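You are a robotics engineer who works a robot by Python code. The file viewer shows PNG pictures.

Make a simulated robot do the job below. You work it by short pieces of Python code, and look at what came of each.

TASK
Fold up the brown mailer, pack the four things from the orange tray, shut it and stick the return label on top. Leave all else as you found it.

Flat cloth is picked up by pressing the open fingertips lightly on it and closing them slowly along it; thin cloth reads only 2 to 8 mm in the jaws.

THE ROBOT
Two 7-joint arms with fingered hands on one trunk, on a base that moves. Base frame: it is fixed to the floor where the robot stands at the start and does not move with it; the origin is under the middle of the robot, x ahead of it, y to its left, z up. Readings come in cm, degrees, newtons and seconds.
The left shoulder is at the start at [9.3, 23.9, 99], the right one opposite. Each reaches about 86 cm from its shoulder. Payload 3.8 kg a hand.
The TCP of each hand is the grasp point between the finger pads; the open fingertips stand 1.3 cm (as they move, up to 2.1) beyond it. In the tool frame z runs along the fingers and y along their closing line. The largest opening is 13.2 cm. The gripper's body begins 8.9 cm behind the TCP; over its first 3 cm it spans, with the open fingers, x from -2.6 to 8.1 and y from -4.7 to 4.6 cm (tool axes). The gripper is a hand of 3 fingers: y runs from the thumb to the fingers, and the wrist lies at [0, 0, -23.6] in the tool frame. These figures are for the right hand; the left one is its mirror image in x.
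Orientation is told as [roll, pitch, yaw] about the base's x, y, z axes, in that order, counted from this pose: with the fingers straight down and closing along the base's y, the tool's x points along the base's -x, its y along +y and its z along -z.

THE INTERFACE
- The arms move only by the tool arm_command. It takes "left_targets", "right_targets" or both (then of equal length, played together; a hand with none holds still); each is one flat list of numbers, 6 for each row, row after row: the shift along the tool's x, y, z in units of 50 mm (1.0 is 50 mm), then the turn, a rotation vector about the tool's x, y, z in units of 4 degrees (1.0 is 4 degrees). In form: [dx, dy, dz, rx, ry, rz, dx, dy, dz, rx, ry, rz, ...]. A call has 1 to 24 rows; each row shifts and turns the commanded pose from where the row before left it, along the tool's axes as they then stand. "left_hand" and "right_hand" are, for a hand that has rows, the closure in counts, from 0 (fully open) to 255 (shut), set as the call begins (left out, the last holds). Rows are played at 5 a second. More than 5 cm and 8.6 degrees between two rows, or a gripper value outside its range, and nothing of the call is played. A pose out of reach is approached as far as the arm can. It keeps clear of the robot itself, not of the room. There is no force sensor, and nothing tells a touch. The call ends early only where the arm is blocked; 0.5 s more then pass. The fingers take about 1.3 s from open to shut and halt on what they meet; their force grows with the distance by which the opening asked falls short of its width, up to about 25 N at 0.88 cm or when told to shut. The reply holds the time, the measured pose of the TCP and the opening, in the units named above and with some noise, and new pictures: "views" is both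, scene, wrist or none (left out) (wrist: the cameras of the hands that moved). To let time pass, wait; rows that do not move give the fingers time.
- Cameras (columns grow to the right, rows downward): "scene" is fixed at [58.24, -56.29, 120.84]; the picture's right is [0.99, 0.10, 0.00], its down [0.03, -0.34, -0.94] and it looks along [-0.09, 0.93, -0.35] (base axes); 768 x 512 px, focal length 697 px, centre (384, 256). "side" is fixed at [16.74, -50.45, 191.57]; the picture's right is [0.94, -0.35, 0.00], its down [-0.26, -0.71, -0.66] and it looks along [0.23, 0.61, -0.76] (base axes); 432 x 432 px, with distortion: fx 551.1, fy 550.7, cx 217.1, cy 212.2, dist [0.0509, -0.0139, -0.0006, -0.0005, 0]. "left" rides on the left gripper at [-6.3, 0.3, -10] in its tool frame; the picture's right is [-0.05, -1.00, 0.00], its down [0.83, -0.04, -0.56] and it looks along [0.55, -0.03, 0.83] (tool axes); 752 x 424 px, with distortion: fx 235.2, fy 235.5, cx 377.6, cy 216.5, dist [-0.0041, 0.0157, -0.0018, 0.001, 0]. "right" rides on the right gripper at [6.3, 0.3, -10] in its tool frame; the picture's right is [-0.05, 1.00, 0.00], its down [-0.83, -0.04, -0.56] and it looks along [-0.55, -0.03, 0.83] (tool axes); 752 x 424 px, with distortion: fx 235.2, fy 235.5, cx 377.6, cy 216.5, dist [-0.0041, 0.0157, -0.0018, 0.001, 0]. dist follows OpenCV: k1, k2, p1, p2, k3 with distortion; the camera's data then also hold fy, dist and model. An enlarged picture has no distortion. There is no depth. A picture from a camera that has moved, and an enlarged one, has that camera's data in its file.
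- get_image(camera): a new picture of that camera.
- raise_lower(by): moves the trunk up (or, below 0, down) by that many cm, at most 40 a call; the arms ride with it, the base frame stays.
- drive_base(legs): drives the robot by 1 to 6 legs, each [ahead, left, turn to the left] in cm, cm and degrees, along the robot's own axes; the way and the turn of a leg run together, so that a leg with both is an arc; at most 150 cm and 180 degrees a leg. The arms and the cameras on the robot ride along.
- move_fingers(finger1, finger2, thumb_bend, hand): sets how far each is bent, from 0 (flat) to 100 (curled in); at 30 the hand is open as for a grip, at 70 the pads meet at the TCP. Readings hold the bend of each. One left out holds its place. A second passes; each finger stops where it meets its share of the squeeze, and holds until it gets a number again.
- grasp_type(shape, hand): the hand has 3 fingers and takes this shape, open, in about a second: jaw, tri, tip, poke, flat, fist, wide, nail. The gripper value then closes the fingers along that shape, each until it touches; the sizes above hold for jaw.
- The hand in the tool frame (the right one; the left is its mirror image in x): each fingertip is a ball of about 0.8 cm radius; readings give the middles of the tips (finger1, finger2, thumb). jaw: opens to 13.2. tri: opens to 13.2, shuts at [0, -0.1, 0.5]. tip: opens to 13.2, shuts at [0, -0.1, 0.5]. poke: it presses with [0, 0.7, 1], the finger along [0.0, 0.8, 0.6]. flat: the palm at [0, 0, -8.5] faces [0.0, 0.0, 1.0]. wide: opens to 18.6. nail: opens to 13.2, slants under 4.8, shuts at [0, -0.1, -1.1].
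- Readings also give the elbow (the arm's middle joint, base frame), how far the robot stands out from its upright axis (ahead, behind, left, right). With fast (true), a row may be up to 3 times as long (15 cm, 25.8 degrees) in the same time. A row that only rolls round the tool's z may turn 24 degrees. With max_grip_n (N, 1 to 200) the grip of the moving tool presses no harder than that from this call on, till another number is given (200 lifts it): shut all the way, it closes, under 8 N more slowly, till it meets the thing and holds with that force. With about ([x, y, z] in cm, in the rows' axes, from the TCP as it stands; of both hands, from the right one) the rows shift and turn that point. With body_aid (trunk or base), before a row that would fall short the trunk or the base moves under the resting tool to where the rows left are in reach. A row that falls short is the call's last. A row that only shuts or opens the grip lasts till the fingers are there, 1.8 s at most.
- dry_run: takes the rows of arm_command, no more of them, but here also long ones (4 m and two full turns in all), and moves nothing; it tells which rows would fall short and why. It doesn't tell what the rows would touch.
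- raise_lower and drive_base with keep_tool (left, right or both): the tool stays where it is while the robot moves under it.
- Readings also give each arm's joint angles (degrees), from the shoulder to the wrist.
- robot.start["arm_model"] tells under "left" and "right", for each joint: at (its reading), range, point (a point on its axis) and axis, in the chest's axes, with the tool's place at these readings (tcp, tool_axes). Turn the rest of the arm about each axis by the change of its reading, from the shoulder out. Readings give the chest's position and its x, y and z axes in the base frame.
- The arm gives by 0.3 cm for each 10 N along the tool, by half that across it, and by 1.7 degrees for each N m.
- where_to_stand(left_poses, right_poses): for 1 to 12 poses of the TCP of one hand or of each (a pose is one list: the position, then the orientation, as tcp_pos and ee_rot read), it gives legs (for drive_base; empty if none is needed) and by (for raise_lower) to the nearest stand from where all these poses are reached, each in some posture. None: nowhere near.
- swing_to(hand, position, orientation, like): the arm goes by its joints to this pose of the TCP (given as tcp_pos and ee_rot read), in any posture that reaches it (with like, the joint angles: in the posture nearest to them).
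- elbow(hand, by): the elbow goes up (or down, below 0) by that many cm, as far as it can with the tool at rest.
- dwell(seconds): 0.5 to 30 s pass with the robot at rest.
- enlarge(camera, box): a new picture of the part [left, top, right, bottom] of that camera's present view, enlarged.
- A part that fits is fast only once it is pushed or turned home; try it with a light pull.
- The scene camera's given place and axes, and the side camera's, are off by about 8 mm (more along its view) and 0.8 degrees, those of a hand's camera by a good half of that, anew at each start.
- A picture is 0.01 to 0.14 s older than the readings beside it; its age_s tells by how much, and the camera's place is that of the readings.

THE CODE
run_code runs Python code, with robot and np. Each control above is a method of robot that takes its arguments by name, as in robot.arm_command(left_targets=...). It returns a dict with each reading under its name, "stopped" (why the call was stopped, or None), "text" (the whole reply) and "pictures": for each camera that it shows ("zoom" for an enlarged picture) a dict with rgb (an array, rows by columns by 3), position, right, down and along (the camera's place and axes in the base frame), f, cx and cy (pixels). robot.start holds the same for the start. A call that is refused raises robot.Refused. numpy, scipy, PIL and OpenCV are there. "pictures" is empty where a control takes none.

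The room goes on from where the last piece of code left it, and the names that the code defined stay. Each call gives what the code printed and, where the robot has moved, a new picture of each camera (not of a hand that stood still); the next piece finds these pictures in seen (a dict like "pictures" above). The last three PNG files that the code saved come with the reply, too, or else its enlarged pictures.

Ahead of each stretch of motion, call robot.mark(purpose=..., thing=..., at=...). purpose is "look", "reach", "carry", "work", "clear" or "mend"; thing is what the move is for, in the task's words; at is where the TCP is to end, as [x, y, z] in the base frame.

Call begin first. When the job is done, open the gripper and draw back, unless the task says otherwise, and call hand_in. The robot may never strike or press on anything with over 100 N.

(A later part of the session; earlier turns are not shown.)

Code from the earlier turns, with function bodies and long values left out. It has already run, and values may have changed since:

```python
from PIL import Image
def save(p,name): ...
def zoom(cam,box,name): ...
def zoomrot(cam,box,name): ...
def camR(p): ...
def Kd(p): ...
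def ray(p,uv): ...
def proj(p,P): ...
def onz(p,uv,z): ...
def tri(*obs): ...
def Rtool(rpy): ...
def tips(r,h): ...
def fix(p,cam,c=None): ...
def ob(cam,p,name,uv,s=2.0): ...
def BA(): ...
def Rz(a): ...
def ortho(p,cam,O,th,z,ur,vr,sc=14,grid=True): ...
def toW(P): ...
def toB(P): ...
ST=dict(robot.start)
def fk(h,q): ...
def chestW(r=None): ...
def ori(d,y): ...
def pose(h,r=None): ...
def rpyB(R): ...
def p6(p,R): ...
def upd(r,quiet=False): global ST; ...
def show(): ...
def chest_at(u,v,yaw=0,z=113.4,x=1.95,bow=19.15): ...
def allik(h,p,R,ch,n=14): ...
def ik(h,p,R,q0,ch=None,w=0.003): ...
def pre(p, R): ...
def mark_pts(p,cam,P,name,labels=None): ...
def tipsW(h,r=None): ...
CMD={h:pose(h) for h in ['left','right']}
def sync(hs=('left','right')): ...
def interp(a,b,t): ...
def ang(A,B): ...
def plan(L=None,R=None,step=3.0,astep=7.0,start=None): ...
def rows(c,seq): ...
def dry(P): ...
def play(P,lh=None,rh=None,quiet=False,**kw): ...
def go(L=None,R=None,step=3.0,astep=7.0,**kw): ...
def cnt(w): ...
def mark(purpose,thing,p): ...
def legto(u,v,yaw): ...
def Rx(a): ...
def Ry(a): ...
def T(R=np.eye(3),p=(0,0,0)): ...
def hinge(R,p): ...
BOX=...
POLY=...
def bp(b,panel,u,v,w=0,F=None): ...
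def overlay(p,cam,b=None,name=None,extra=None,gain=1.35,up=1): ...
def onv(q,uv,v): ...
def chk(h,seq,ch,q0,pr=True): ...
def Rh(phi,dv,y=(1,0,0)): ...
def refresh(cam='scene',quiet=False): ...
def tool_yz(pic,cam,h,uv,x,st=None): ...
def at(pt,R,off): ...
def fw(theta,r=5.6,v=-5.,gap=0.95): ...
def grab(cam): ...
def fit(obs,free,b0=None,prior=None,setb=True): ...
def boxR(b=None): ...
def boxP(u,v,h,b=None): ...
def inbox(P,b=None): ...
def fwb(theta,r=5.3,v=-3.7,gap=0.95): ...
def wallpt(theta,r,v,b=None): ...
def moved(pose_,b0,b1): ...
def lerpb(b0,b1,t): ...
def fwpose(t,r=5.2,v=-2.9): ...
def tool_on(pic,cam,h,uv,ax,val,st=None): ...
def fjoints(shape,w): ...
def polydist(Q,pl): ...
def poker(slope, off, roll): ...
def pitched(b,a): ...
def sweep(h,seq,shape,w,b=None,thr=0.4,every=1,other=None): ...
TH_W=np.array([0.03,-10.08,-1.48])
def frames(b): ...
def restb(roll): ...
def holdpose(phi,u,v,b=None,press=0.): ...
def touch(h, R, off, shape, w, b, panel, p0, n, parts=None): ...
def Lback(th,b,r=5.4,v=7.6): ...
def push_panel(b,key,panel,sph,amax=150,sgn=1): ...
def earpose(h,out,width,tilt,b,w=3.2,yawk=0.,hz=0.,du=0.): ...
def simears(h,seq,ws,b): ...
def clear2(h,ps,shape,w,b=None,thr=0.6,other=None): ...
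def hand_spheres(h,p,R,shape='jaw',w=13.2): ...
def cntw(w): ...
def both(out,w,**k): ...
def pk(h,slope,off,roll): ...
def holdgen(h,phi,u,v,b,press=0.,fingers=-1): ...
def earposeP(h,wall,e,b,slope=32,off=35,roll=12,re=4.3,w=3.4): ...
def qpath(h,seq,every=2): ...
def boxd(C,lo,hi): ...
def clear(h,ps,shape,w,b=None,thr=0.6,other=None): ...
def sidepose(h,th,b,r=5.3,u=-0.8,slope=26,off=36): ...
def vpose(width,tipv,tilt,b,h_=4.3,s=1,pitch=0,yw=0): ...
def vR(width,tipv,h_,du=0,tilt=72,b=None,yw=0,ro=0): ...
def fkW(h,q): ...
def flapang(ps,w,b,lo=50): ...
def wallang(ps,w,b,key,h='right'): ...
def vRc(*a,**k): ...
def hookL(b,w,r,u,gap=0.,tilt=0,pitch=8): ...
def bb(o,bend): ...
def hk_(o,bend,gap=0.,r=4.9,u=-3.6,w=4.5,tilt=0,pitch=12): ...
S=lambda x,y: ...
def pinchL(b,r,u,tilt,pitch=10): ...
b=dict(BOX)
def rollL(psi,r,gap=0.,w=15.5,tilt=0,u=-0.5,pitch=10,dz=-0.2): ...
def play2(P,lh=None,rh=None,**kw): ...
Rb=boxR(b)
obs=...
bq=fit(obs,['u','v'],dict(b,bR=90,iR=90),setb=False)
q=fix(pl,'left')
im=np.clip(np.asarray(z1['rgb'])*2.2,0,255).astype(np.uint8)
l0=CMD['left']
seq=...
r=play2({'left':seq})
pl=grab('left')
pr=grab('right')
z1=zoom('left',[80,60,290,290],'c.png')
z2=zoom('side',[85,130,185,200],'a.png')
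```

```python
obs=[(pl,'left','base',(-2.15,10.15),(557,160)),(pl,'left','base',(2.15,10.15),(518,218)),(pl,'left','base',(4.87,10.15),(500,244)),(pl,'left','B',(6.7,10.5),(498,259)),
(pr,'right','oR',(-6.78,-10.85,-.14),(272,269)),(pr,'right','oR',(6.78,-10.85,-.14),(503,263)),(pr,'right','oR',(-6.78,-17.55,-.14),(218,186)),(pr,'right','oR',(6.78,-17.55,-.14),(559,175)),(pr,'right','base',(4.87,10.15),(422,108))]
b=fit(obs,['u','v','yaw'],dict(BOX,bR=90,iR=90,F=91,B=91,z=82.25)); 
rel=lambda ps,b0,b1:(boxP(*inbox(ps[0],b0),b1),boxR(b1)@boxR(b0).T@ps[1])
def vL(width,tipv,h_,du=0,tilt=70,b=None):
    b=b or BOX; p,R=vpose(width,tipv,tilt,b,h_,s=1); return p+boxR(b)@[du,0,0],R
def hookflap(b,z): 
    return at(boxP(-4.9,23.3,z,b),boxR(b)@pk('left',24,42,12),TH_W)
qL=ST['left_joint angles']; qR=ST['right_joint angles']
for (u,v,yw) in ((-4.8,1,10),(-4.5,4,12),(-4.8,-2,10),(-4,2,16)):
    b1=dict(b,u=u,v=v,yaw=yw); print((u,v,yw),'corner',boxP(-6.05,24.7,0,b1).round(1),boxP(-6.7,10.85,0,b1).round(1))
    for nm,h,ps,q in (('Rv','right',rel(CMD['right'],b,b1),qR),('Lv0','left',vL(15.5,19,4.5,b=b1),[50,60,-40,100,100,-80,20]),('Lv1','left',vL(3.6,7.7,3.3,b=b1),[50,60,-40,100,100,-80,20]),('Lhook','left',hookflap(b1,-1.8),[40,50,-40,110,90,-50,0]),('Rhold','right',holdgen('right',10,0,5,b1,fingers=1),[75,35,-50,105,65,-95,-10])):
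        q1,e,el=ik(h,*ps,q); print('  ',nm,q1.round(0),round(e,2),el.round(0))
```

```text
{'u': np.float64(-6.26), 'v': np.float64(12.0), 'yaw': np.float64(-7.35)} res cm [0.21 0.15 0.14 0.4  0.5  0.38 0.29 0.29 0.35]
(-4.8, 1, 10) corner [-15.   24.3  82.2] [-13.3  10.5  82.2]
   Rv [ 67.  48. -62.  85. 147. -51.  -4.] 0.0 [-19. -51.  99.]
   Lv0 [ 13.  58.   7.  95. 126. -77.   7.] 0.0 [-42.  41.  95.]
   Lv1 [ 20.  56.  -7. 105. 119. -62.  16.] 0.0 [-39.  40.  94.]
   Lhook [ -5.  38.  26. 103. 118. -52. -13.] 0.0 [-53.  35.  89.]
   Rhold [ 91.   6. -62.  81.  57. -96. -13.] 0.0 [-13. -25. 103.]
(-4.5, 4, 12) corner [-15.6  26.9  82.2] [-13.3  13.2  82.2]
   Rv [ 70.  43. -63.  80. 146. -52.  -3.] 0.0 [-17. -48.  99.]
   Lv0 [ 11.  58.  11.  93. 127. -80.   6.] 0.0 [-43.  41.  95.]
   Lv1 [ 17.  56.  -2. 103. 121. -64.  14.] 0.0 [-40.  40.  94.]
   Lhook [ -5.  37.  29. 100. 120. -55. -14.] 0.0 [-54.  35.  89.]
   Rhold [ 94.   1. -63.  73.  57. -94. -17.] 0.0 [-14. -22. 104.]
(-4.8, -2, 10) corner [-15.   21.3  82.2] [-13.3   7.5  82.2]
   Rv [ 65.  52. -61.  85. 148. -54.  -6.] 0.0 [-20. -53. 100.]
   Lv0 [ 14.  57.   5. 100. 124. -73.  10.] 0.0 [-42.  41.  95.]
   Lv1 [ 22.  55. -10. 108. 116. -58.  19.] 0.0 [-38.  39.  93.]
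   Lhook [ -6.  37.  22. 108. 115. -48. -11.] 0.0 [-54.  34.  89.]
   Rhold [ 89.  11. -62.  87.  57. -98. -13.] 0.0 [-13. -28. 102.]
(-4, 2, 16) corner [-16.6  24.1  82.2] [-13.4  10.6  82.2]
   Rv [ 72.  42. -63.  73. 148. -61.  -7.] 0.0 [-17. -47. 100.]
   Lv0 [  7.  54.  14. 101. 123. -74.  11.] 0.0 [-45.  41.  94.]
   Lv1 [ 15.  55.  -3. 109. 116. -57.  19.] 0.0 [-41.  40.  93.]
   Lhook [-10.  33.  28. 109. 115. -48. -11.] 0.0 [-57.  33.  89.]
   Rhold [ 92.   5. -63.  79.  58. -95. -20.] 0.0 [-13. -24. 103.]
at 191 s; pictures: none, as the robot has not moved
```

```python
BOX.update(yaw=-6.0,v=11.85,u=-6.25); b=dict(BOX); b1=dict(b,u=-4.8,v=0.5,yaw=10)
l0=CMD['left']; r0=CMD['right']; rT=moved(r0,b,b1); Lv0=vL(15.8,20.5,5.0,0.2,68,b1)
l1=(l0[0]+[0,2.0,4.0],l0[1]); l2=(l0[0]+[-1.2,5.5,9.5],interp(l0,Lv0,0.08)[1]); l3=(np.array([-9.5,23.0,94.5]),interp(l0,Lv0,0.55)[1])
P=plan([l1,l2,l3,Lv0],[r0,interp(r0,rT,0.25),interp(r0,rT,0.8),rT],step=[2.3,2.6,2.6,2.2],astep=7.5); n=len(P['left']); print(n)
def boxat(ps,ps0,b0):
    M=T(ps[1],ps[0])@np.linalg.inv(T(ps0[1],ps0[0]))@frames(b0)['base']; return dict(b0,u=M[0,3],v=M[1,3],yaw=np.degrees(np.arctan2(M[1,0],M[0,0])))
bs=[boxat(p,r0,b) for p in P['right']]
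sweep('left',P['left'],'wide',15.8,bs,1.2); sweep('right',P['right'],'wide',13.4,dict(b,z=0),1.2); qpath('left',P['left']); qpath('right',P['right']); r=dry(P)
```

```text
21
   left 11 {'dL': ('f2_d', 1.14)}
   left 12 {'dL': ('f2_tip', 0.62)}
   left 13 {'dL': ('f2_tip', 0.23)}
   left 14 {'dL': ('f1_tip', 0.47)}
   left 15 {'dL': ('f1_tip', 0.21)}
   left 16 {'dL': ('f1_tip', 0.9)}
left q min [ 22.  77. -54.  96.  76. -84. -33.] max [ 74. 102. -30. 129. 164. -59. -20.] err 0.0 elbow z min 110.0 v ext 46.0
right q min [ 63.  45. -79.  87. 129. -50.  -0.] max [ 74.  49. -58. 106. 142.  -4.  22.] err 0.0 elbow z min 98.0 v ext 51.0
every row is in reach
left fingertips at the last pose, as now bent (base frame): [[33.4, 82.6, 88.8], [32.6, 82.9, 86.5], [16.7, 74.8, 87.5]]
right fingertips at the last pose, as now bent (base frame): [[43.6, 55.1, 86.9], [43.6, 54.5, 84.5], [30.0, 48.3, 85.7]]
at 191 s; pictures: scene, side
```

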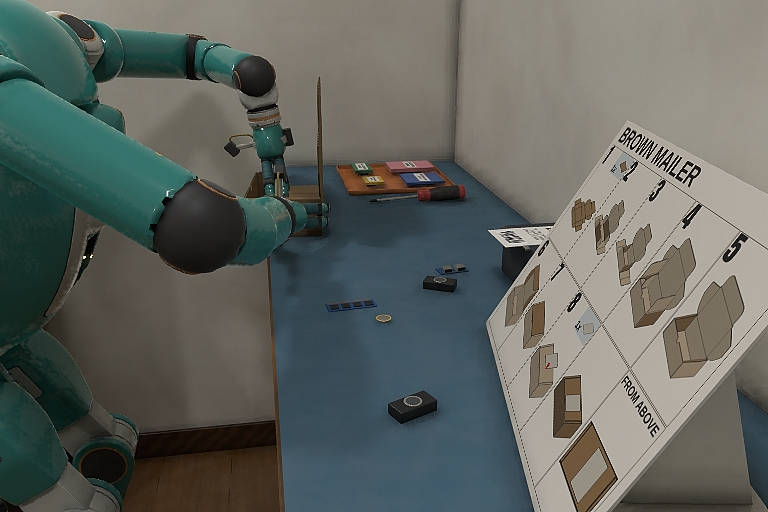

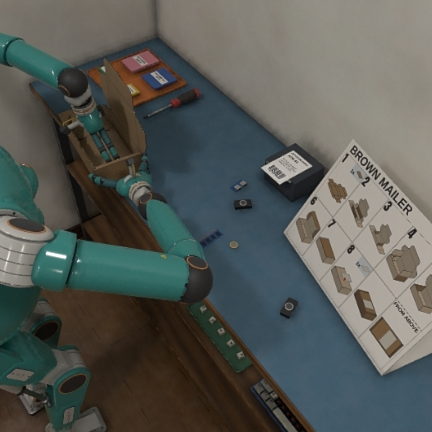

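```python
l3=(np.array([-11.8,24.5,94.0]),interp(l0,Lv0,0.55)[1])
P=plan([l1,l2,l3,Lv0],[r0,interp(r0,rT,0.25),interp(r0,rT,0.85),rT],step=[2.3,2.6,2.6,2.2],astep=7.5)
bs=[boxat(p,r0,b) for p in P['right']]; sweep('left',P['left'],'wide',15.8,bs,1.2)
mark('reach','brown mailer: left ears',Lv0[0])
r=play2(P,lh=cntw(15.8)); BOX.update(b1)
pl=grab('left'); overlay(pl,'left',name='b.png',up=1.5,extra=tipsW('left')); pr=grab('right'); pd=zoom('side',[60,90,220,240],'c.png'); overlay(pd,'side',name='c.png',up=2); z1=zoom('left',[250,20,510,200],'a.png'); Image.fromarray(np.clip(np.asarray(z1['rgb'])*1.7,0,255).astype(np.uint8)).save('a.png')
```

```text
left p [-8.04 20.38 87.4 ] z [ 0.16 -0.91 -0.38] y [ 0.98  0.17 -0.  ] w 16.21 q [ 22.  89. -29.  97. 164. -59. -19.] elb [-38.  46. 110.]
right p [-3.12 -9.03 85.88] z [-0.16  0.95 -0.26] y [0.99 0.17 0.  ] w 13.03 q [ 63.  49. -56.  88. 141. -50.   0.] elb [-20. -52.  98.]
 err left [ 0.06 -0.01  0.29] 0.2
 err right [-0.19 -0.23  0.08] 0.3
at 195 s; pictures: scene, right, left, side, b.png, c.png, a.png
```

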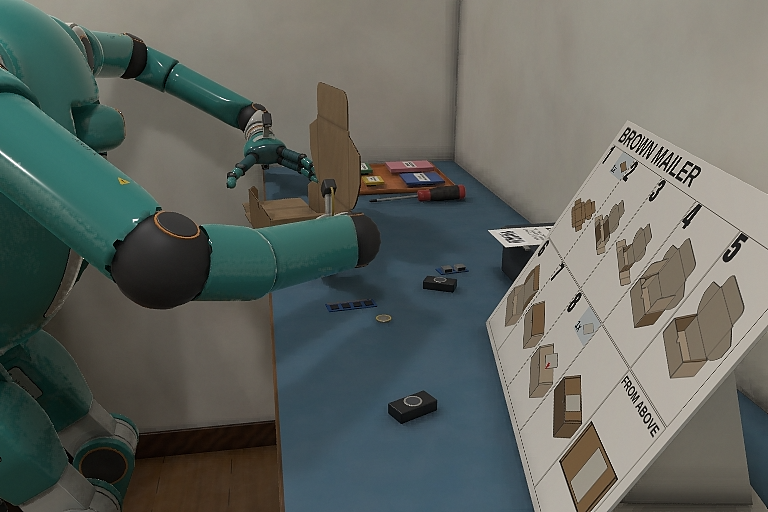

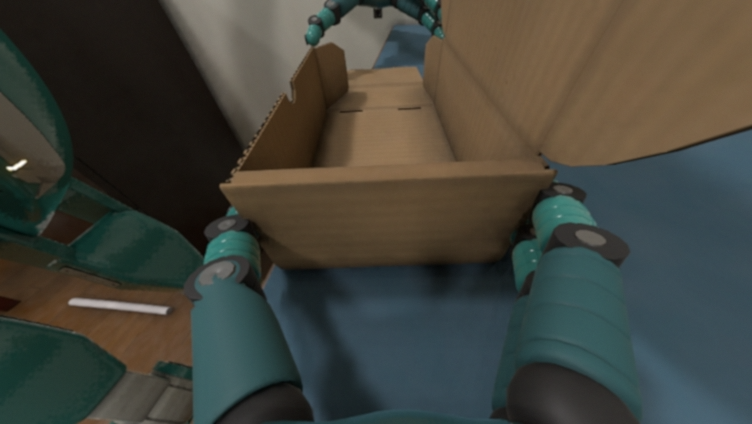

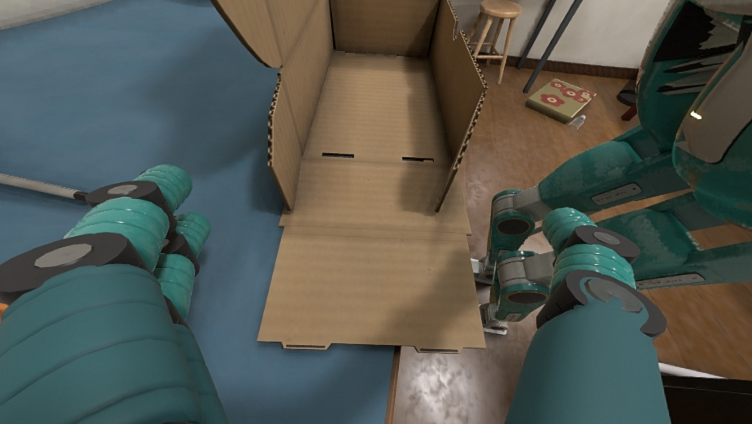

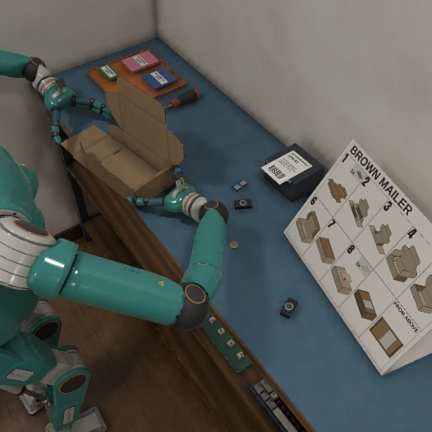

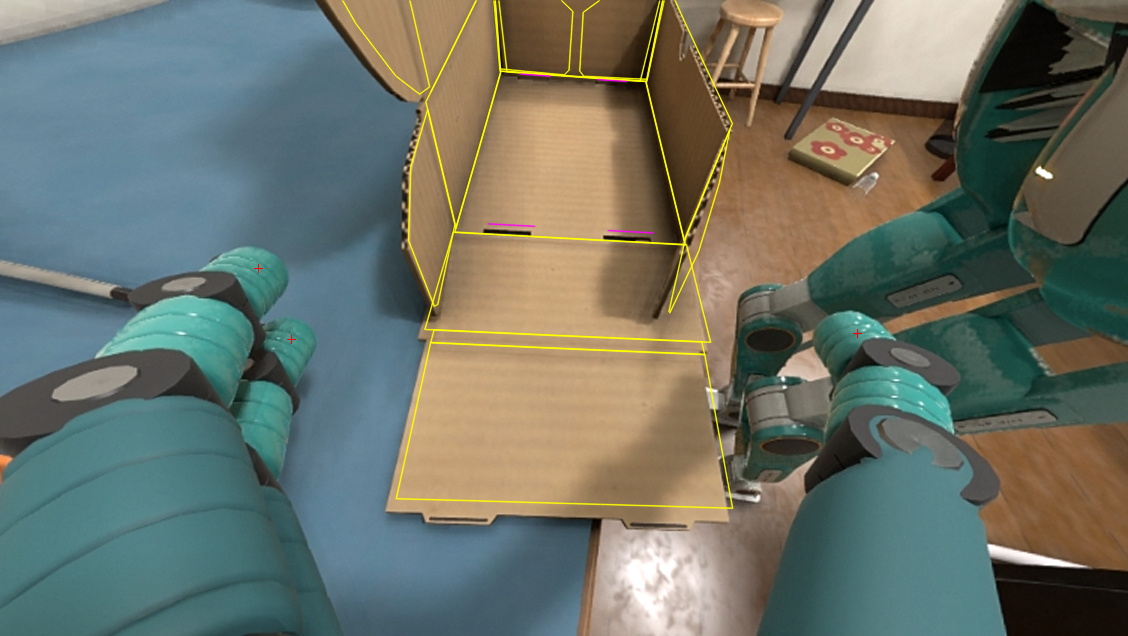

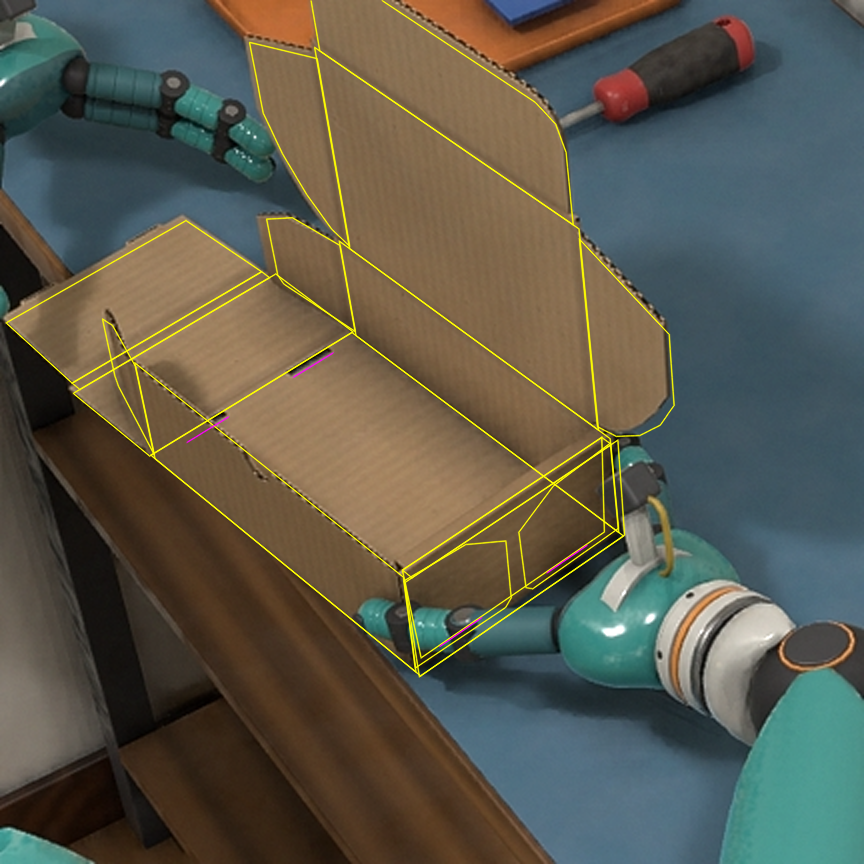

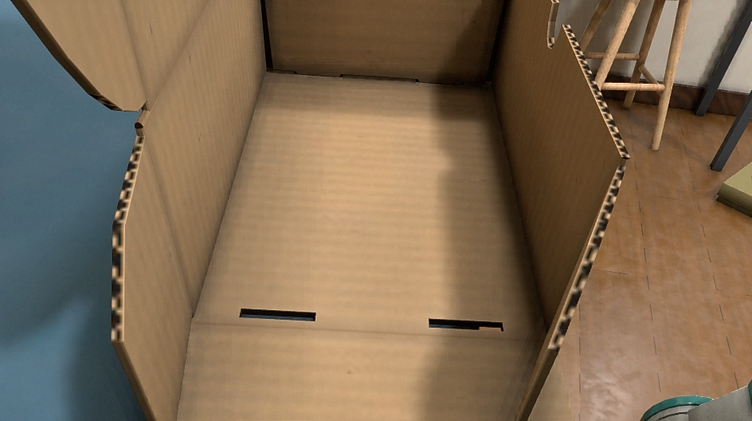

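```python
z1=zoom('left',[320,10,450,80],'a.png'); Image.fromarray(np.clip(np.asarray(z1['rgb'])*2.2,0,255).astype(np.uint8)).save('a.png')
obs=[(pl,'left','base',(4.87,10.15),(322,154)),(pl,'left','base',(2.15,10.15),(354,156)),(pl,'left','base',(-2.15,10.15),(402,158)),(pl,'left','base',(-4.87,10.15),(434,160)),(pl,'left','iL',(6.05,24.7),(258,341)),(pl,'left','iL',(-6.05,24.7),(485,347)),
(pl,'left','eFL',(-7.2,16.6,0),(437,211)),(pl,'left','eBL',(7.2,16.6,0),(290,209)),(pl,'left','F',(-13.35,10.5,0),(486,86)),(pl,'left','B',(13.4,10.5,0),(281,68)),(pl,'left','base',(6.56,-10.0),(334,50)),(pl,'left','base',(-6.56,-10.0),(430,56))]
b=fit(obs,['u','v','yaw','F','B','eFL','eBL'],dict(BOX))
cmpL=np.array([0,0,-0.22])
def vLc(*a,**k):
    p,R=vL(*a,**k); return p+cmpL,R
va=vLc(15.8,14.8,3.5,0.3,68); print(clear('left',va,'wide',16,b,0.8))
def earang(ps,w,key,h='left'):
    C,r_,N=hand_spheres(h,ps[0],ps[1],'wide',w); m=[i for i,n in enumerate(N) if (n.startswith('th') if 'F' in key else n[0]=='f')]
    for th in np.arange(160,-5,-1.):
        F=frames(dict(b,**{key:th}))[key]; d=polydist((C[m]-F[:3,3])@F[:3,:3],POLY[key])-r_[m]
        if d.min()<0: return float(th),N[m[int(np.argmin(d))]]
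for w,tv in ((12,14.6),(8,14.3),(3.6,13.6),(3.6,11.4),(3.6,9.5),(3.6,8.3),(3.6,7.7),(4.4,7.7)):
    ps=vL(w,tv,3.2,0,68); print(w,tv,earang(ps,w,'eFL'),earang(ps,w,'eBL'),{k:v for k,v in clear('left',ps,'wide',w,b,0.8).items() if k[0]!='e'})
```

```text
{'u': np.float64(-4.8), 'v': np.float64(0.99), 'yaw': np.float64(9.62), 'F': np.float64(91.56), 'B': np.float64(91.78), 'eFL': np.float64(22.93), 'eBL': np.float64(5.68)} res cm [0.17 0.18 0.15 0.12 0.14 0.14 0.08 0.01 0.02 0.17 0.12 0.13]
{}
12 14.6 (12.0, 'th_d') (12.0, 'f1_d') {}
8 14.3 (38.0, 'th_tip') (42.0, 'f1_tip') {}
3.6 13.6 (62.0, 'th_tip') (67.0, 'f1_tip') {}
3.6 11.4 (90.0, 'th_tip') (97.0, 'f1_tip') {}
3.6 9.5 (117.0, 'th_tip') (122.0, 'f1_tip') {}
3.6 8.3 (130.0, 'th_tip') (135.0, 'f1_d') {}
3.6 7.7 (139.0, 'th_d') (143.0, 'f1_d') {}
4.4 7.7 (143.0, 'th_d') (147.0, 'f1_d') {'B': ('f1_m', 0.72), 'dL': ('f1_m', 0.78)}
at 195 s; pictures: a.png
```

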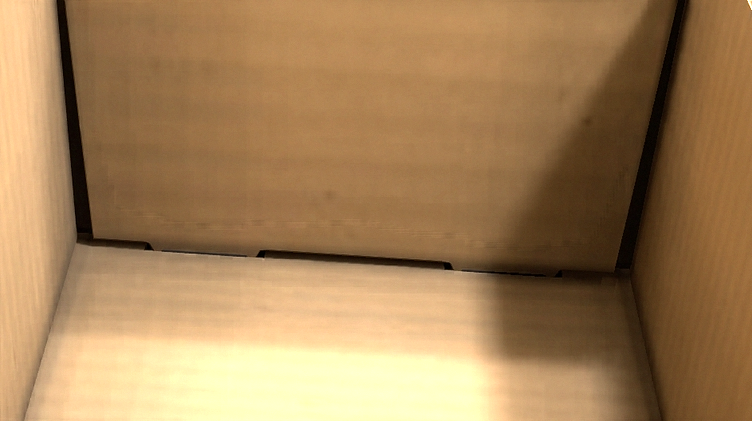

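```python
va=vLc(15.8,14.9,3.4,0.3,68); vb=vLc(3.6,13.6,3.2,0.15,68); vc=vLc(3.6,11.0,3.2,0,68); vd=vLc(3.6,8.0,3.2,-0.25,68)
P=plan([va,vb,vc,vd],step=[1.6,0.45,0.7,0.6]); r=dry(P); assert 'every row is in reach' in r['text']
go([va],step=1.6,quiet=True)
mark('work','brown mailer: fold both left ears in',vd[0])
r=go([vb],step=0.42,lh=cntw(3.6),max_grip_n=200); print(ST['left_fingertips'])
pl=grab('left'); overlay(pl,'left',dict(b,eFL=62,eBL=62),name='b.png',up=1.5)
```

```text
every row is in reach
left fingertips at the last pose, as now bent (base frame): [[37.1, 71.4, 87.0], [36.8, 72.2, 84.7], [21.0, 64.7, 85.9]]
left p [-6.99 14.85 85.59] z [ 0.15 -0.91 -0.38] y [0.99 0.17 0.  ] w 11.94 q [ 20.  75. -18. 101. 143. -56.  -2.] elb [-38.  44. 103.]
right p [-3.21 -8.85 85.88] z [-0.17  0.95 -0.26] y [0.98 0.18 0.  ] w 13.11 q [ 63.  49. -56.  88. 141. -50.   0.] elb [-20. -51.  98.]
 err left [ 0.02 -0.07  0.15] 0.2
[[-1.13, 6.52, 0.49], [1.23, 6.42, 0.53], [-0.01, -7.08, 0.36]]
at 198 s; pictures: scene, left, side, b.png
```

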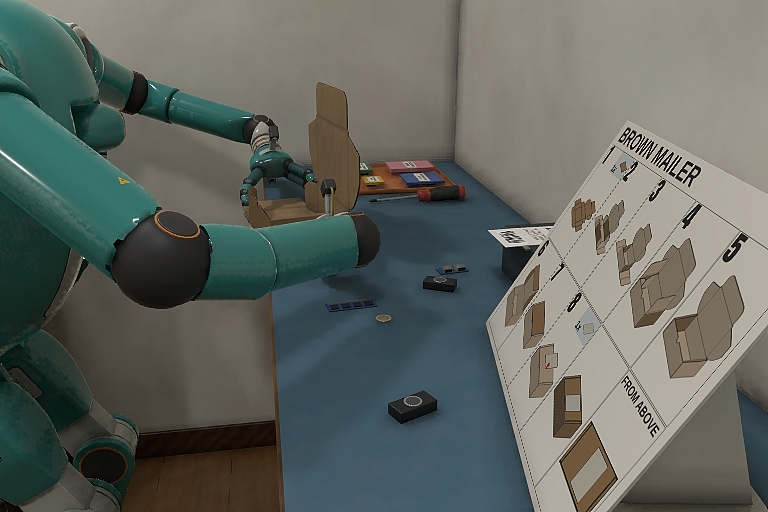

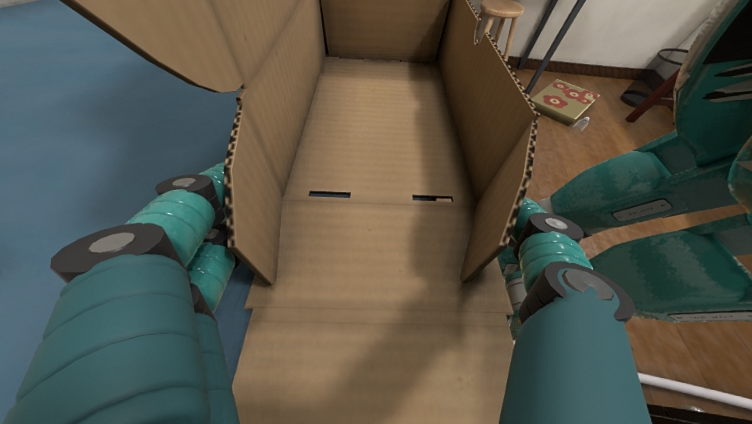

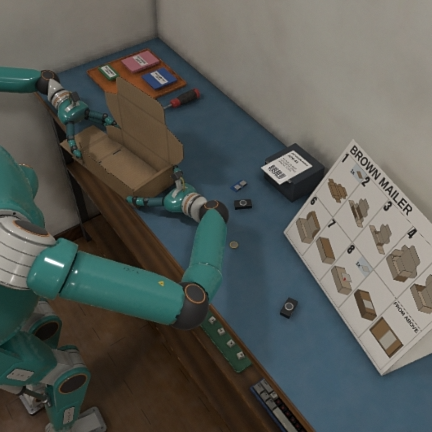

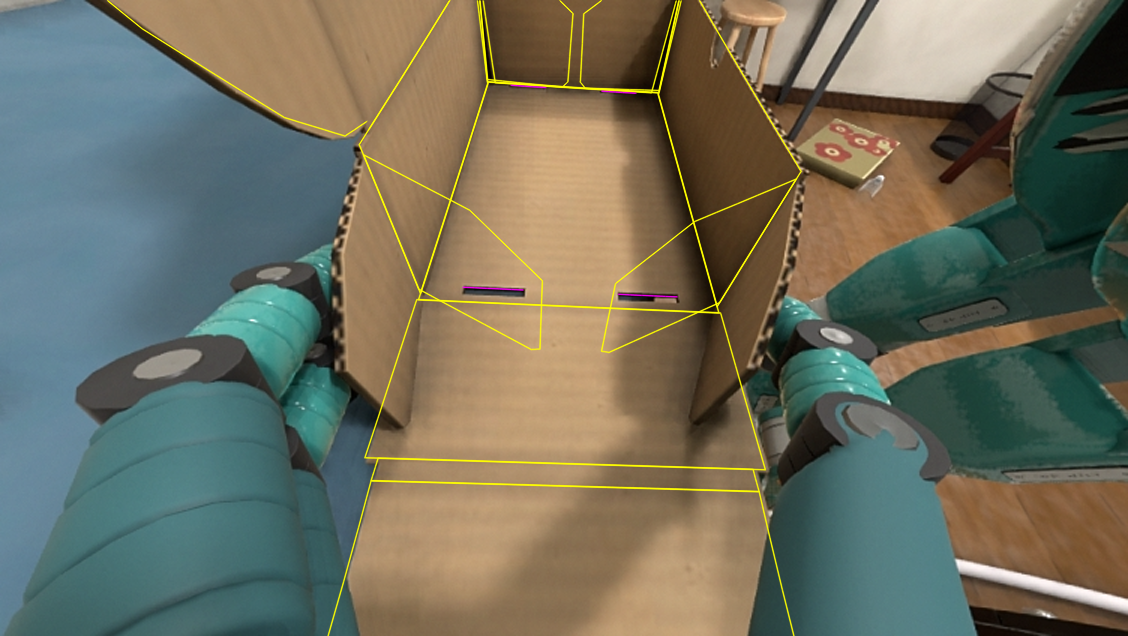

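```python
r=robot.get_image(camera='left'); print({k:r[k] for k in r if k in('t','left_width','left_fingertips','left_bend')}); save(r['pictures']['left'],'a.png'); print(r['text'][:400])
```

```text
{}
taken
at 199 s; pictures: a.png
```

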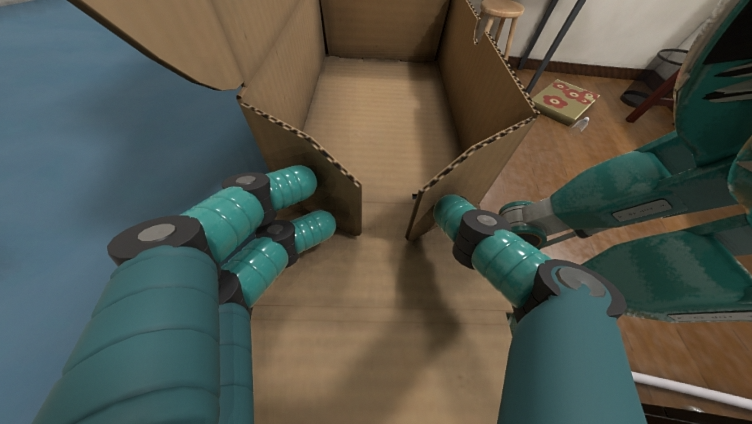

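```python
r=go([vc,vd],step=[0.7,0.55]); print(ST['left_fingertips'],inbox(tipsW('left')).round(2),pose('right')[0]-CMD['right'][0])
pl=grab('left'); overlay(pl,'left',dict(b,eFL=135,eBL=135),name='b.png',up=1.5); pd=zoom('side',[60,90,220,240],'c.png'); overlay(pd,'side',dict(b,eFL=135,eBL=135),name='c.png',up=2)
```

```text
left p [-6.47  9.39 85.65] z [ 0.15 -0.91 -0.38] y [0.99 0.17 0.  ] w 3.8 q [ 26.  72. -24. 106. 137. -49.   5.] elb [-37.  43. 101.]
right p [-3.03 -8.84 85.71] z [-0.17  0.95 -0.26] y [0.99 0.17 0.  ] w 13.11 q [ 63.  49. -56.  88. 141. -50.   0.] elb [-20. -52.  98.]
 err left [-0.01  0.05  0.21] 0.2
[[-1.23, 2.44, 0.44], [1.16, 2.5, 0.54], [0.03, -2.78, 0.31]] [[ 2.19  7.69  4.38]
 [ 2.25  8.5   2.13]
 [-3.03  8.29  3.25]] [-0.1  -0.05 -0.09]
at 202 s; pictures: scene, left, side, b.png, c.png
```

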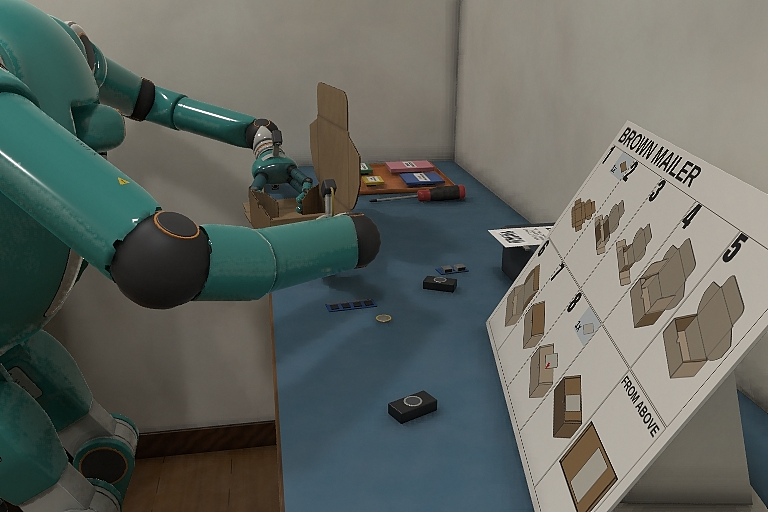

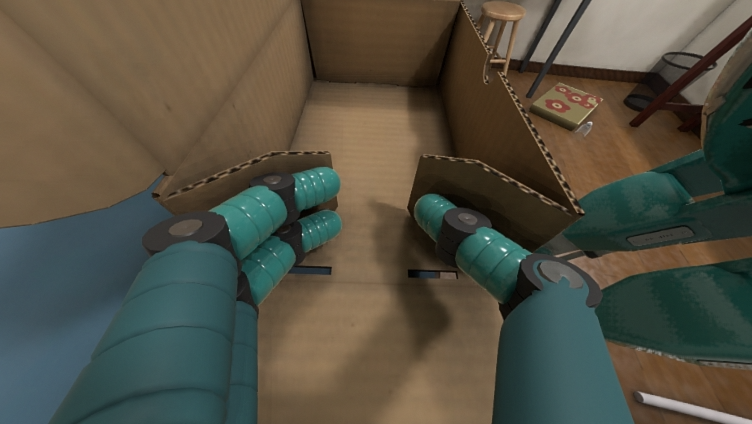

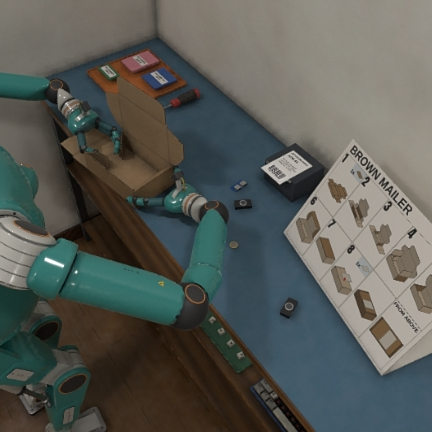

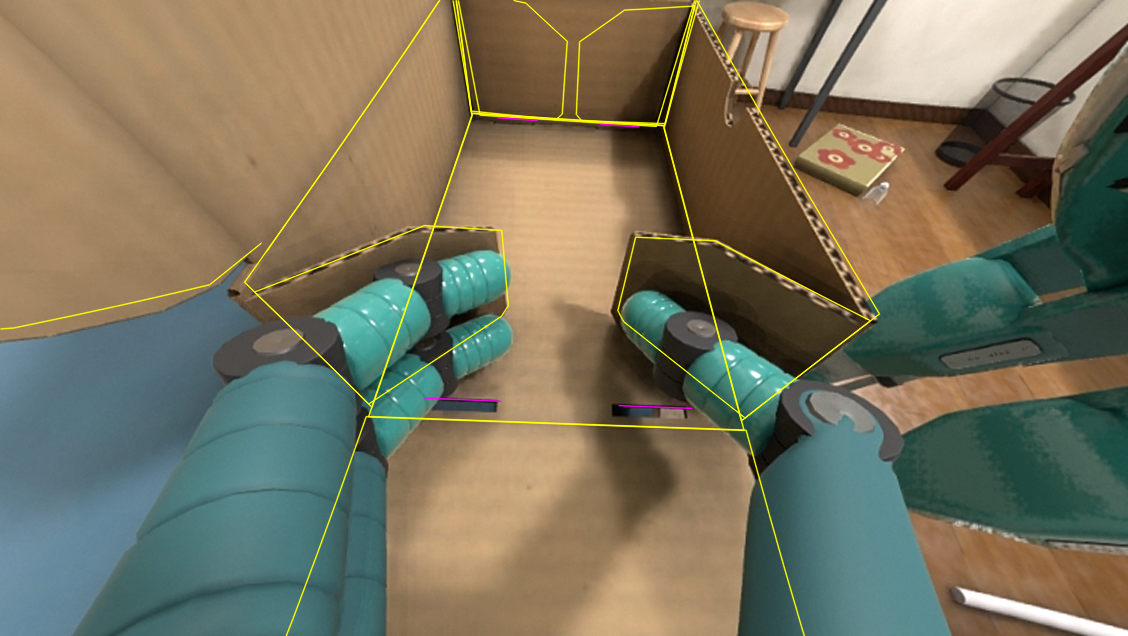

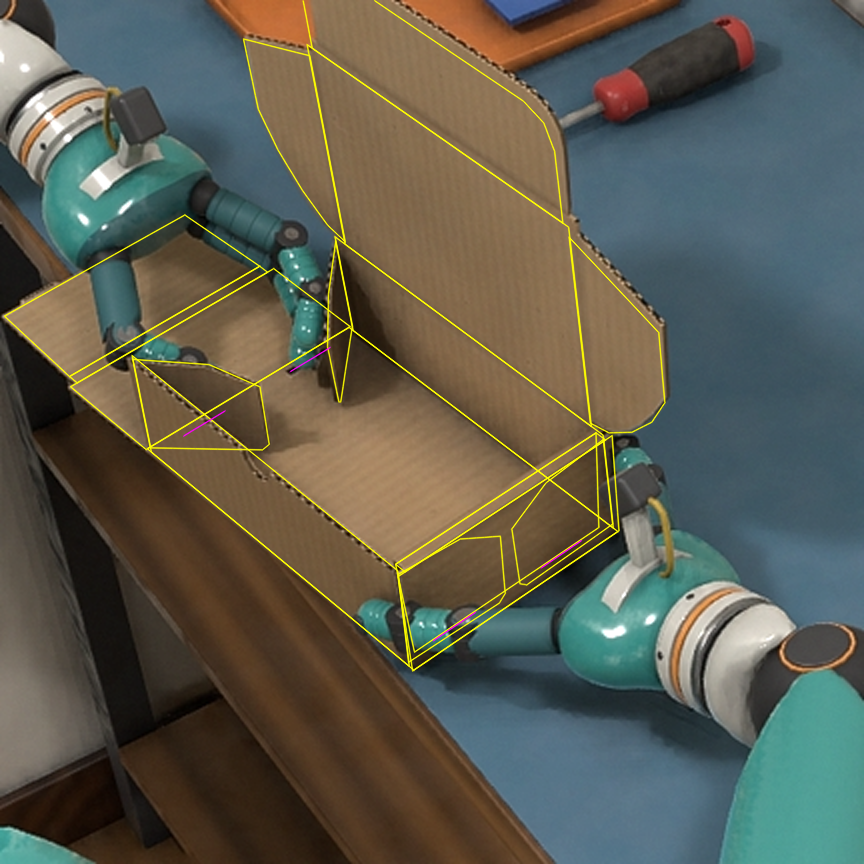

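```python
br=dict(b,F=88,B=88,eFL=70,eBL=70)
THW=np.array([0.02,-10.21,-1.63])
def Rear(b,dz=0,t=12,vth=-5.2,u=0,pitch=8):
    R=boxR(b)@Rx(t)@Ry(-pitch)@ori([0,0,-1],[0,1,0]); return at(boxP(u,vth,0.94+dz,b),R,THW)
re=Rear(br); print('fingers open',inbox(re[0]+re[1]@[0,10.1,-1.2]),'bent',inbox(re[0]+re[1]@[0,4.4,0.55]),clear('right',re,'wide',18.5,br,0.8))
def Qori(b,tilt,yw=0,pitch=0): return boxR(b)@Rz(yw)@Rx(-tilt)@Ry(-pitch)@ori([0,0,-1],[0,-1,0])
def thumbL(b,th,r,u,tilt,yw,gap=0.,w=7.4):
    bb_=dict(b,oL=th); F=frames(bb_); J=fjoints('wide',w)
    return at(bp(bb_,'oL',u,10.85+r,-(1.0+gap),F),Qori(b,tilt,yw),[0,-J[3,0],J[3,1]]),bb_
Lh0,_=thumbL(br,0,16.3,-5.2,80,22,0.7); Lh1,_=thumbL(br,0,12.2,-4.0,80,22,0.6); print(Lh1[1].round(2),clear('left',Lh1,'wide',7.4,br,1.2),Lh1[0]-23.6*Lh1[1][:,2])
l0=CMD['left']; ld=vLc(3.6,7.5,3.2,-0.25,68); le=vLc(3.6,15.5,4.2,0,68)
l2=(boxP(-3.5,25.5,5.5),interp(le,Lh0,0.7)[1]); l3=(Lh0[0]+[0,0.5,1.5],Lh0[1])
r0=CMD['right']; rA=(r0[0]+boxR(b)@[-0.3,-3.5,1.0],r0[1]); rP=Rear(br,2.2); rB=(boxP(-4.5,-14,11.5),interp(r0,rP,0.38)[1]); rC=(boxP(-2.0,-1.5,13.5),interp(r0,rP,0.85)[1]); rD=Rear(br,7.5)
P1=plan([ld,le],step=[0.6,1.3]); 
P2=plan([interp(le,l2,0.3),l2,l3,Lh0,Lh1],[rA,rB,rC,rD,rP],step=[1.5,3,3.3,3,1.6],astep=7.5,start={'left':le,'right':r0}); print(len(P1['left']),len(P2['left']))
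sweep('left',P2['left'],'wide',7.4,br,0.9,other=[('right',*p,'wide',18.5) for p in P2['right']]); sweep('right',P2['right'],'wide',18.5,br,0.9)
qpath('left',P1['left']+P2['left']); o=qpath('right',P2['right']); print(o[-1])
r=dry({'left':P1['left']+P2['left'],'right':[r0]*len(P1['left'])+P2['right']})
```

```text
fingers open [ 0.08 14.75  4.75] bent [0.32 9.54 1.87] {'base': ('th_tip', -0.32), 'eBL': ('f2_d', 0.53), 'eFL': ('f1_d', 0.22), 'table': ('th_tip', 0.04)}
[[ 0.85  0.09  0.52]
 [ 0.52 -0.15 -0.84]
 [ 0.    0.98 -0.17]] {'iL': ('th_d', 0.55)} [-24.65  42.63  89.28]
8 23
   left 6 {'iL': ('th_d', 0.71)}
   left 7 {'iL': ('th_tip', 0.65)}
   left 8 {'iL': ('th_tip', 0.73)}
   left 9 {'iL': ('th_tip', 0.68)}
   left 10 {'iL': ('th_tip', 0.75)}
   left 20 {'iL': ('th_tip', 0.76)}
   left 21 {'iL': ('th_tip', 0.69)}
   left 22 {'iL': ('th_d', 0.55)}
   right 4 {'dR': ('f1_d', -0.87)}
   right 5 {'dR': ('f1_tip', -0.89)}
   right 6 {'dR': ('f2_tip', -0.62)}
   right 7 {'dR': ('f2_tip', 0.52)}
left q min [-12.  44. -24. 100. 129. -70. -91.] max [ 26.  76.  26. 106. 144. -48.   5.] err 0.0 elbow z min 92.0 v ext 45.0
right q min [ 62.  19. -82.  87.  82. -74.  -7.] max [112.  61. -54. 104. 143. -52.   0.] err 0.0 elbow z min 98.0 v ext 54.0
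(array([108.,  19., -82.,  87.,  82., -69.,  -6.]), np.float64(0.0), array([-10., -29., 113.]), array([ -8.,   1., 109.]))
every row is in reach
left fingertips at the last pose, as now bent (base frame): [[19.7, 78.0, 87.8], [21.4, 79.7, 87.9], [19.7, 79.6, 82.7]]
right fingertips at the last pose, as now bent (base frame): [[26.8, 71.3, 86.9], [29.0, 72.1, 87.2], [34.0, 58.2, 84.1]]
at 202 s; pictures: scene, side
```

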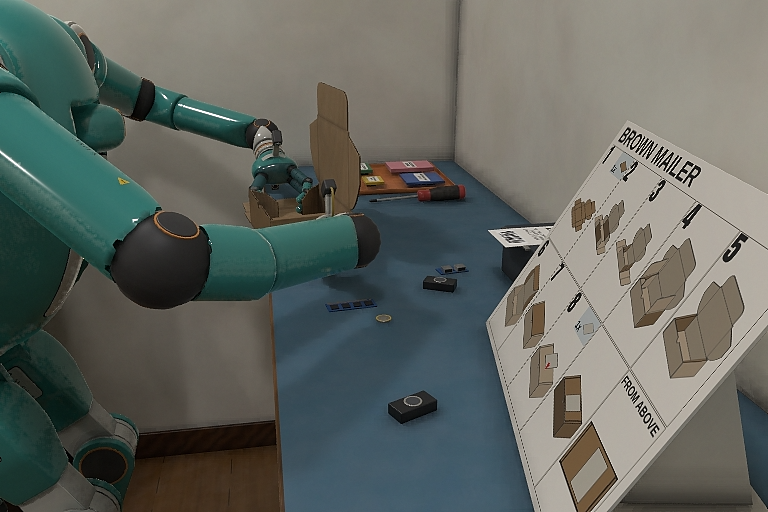

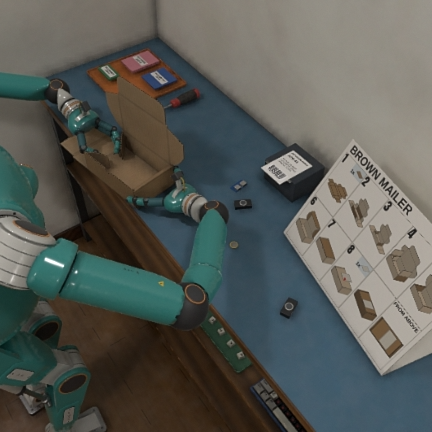

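```python
l2=(boxP(-3.8,26,6.8),interp(le,Lh0,0.7)[1])
rA=(r0[0]+boxR(b)@[-0.5,-5.0,1.0],r0[1]); rA2=(boxP(-4.5,-18.0,7.5),interp(r0,rP,0.15)[1]); rB=(boxP(-6.0,-13,13),interp(r0,rP,0.48)[1]); rC=(boxP(-2.3,-2,13.5),interp(r0,rP,0.87)[1])
P2=plan([interp(le,l2,0.3),interp(le,l2,0.65),l2,l3,Lh0,Lh1],[rA,rA2,rB,rC,rD,rP],step=[1.8,3,3,3.3,3,1.8],astep=7.5,start={'left':le,'right':r0}); print(len(P2['left']))
sweep('left',P2['left'],'wide',7.4,br,0.65,other=[('right',*p,'wide',18.5) for p in P2['right']]); sweep('right',P2['right'],'wide',18.5,br,1.0)
bad=any(clear('right',p,'wide',18.5,br,0.6) for p in P2['right'][1:])
if not bad:
    mark('clear','brown mailer: left ears',le[0]); play2(P1,quiet=True)
    mark('reach','brown mailer: left ears and left side flap',rP[0]); play2(P2,lh=cntw(7.4),rh=0)
    BOX.update(br); pl=grab('left'); overlay(pl,'left',name='b.png',up=1.5,extra=tipsW('left')); pr=grab('right'); overlay(pr,'right',name='a.png',up=1.5,extra=tipsW('right')); pd=zoom('side',[50,80,220,240],'c.png'); overlay(pd,'side',name='c.png',up=2)
```

```text
23
   left 22 {'iL': ('th_d', 0.55)}
left p [-12.34  22.81  85.34] z [ 0.51 -0.84 -0.17] y [ 0.09 -0.15  0.98] w 7.3 q [ -8.  44.  21. 105. 128. -65. -86.] elb [-54.  37.  92.]
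right p [-5.69  6.15 86.85] z [ 0.09  0.23 -0.97] y [-0.17  0.96  0.21] w 18.52 q [105.  18. -77.  87.  80. -73.  -7.] elb [-10. -29. 112.]
 err left [ 0.13 -0.03  0.16] 0.2
 err right [-0.28  0.07  0.91] 0.8
at 210 s; pictures: scene, right, left, side, b.png, a.png, c.png
```

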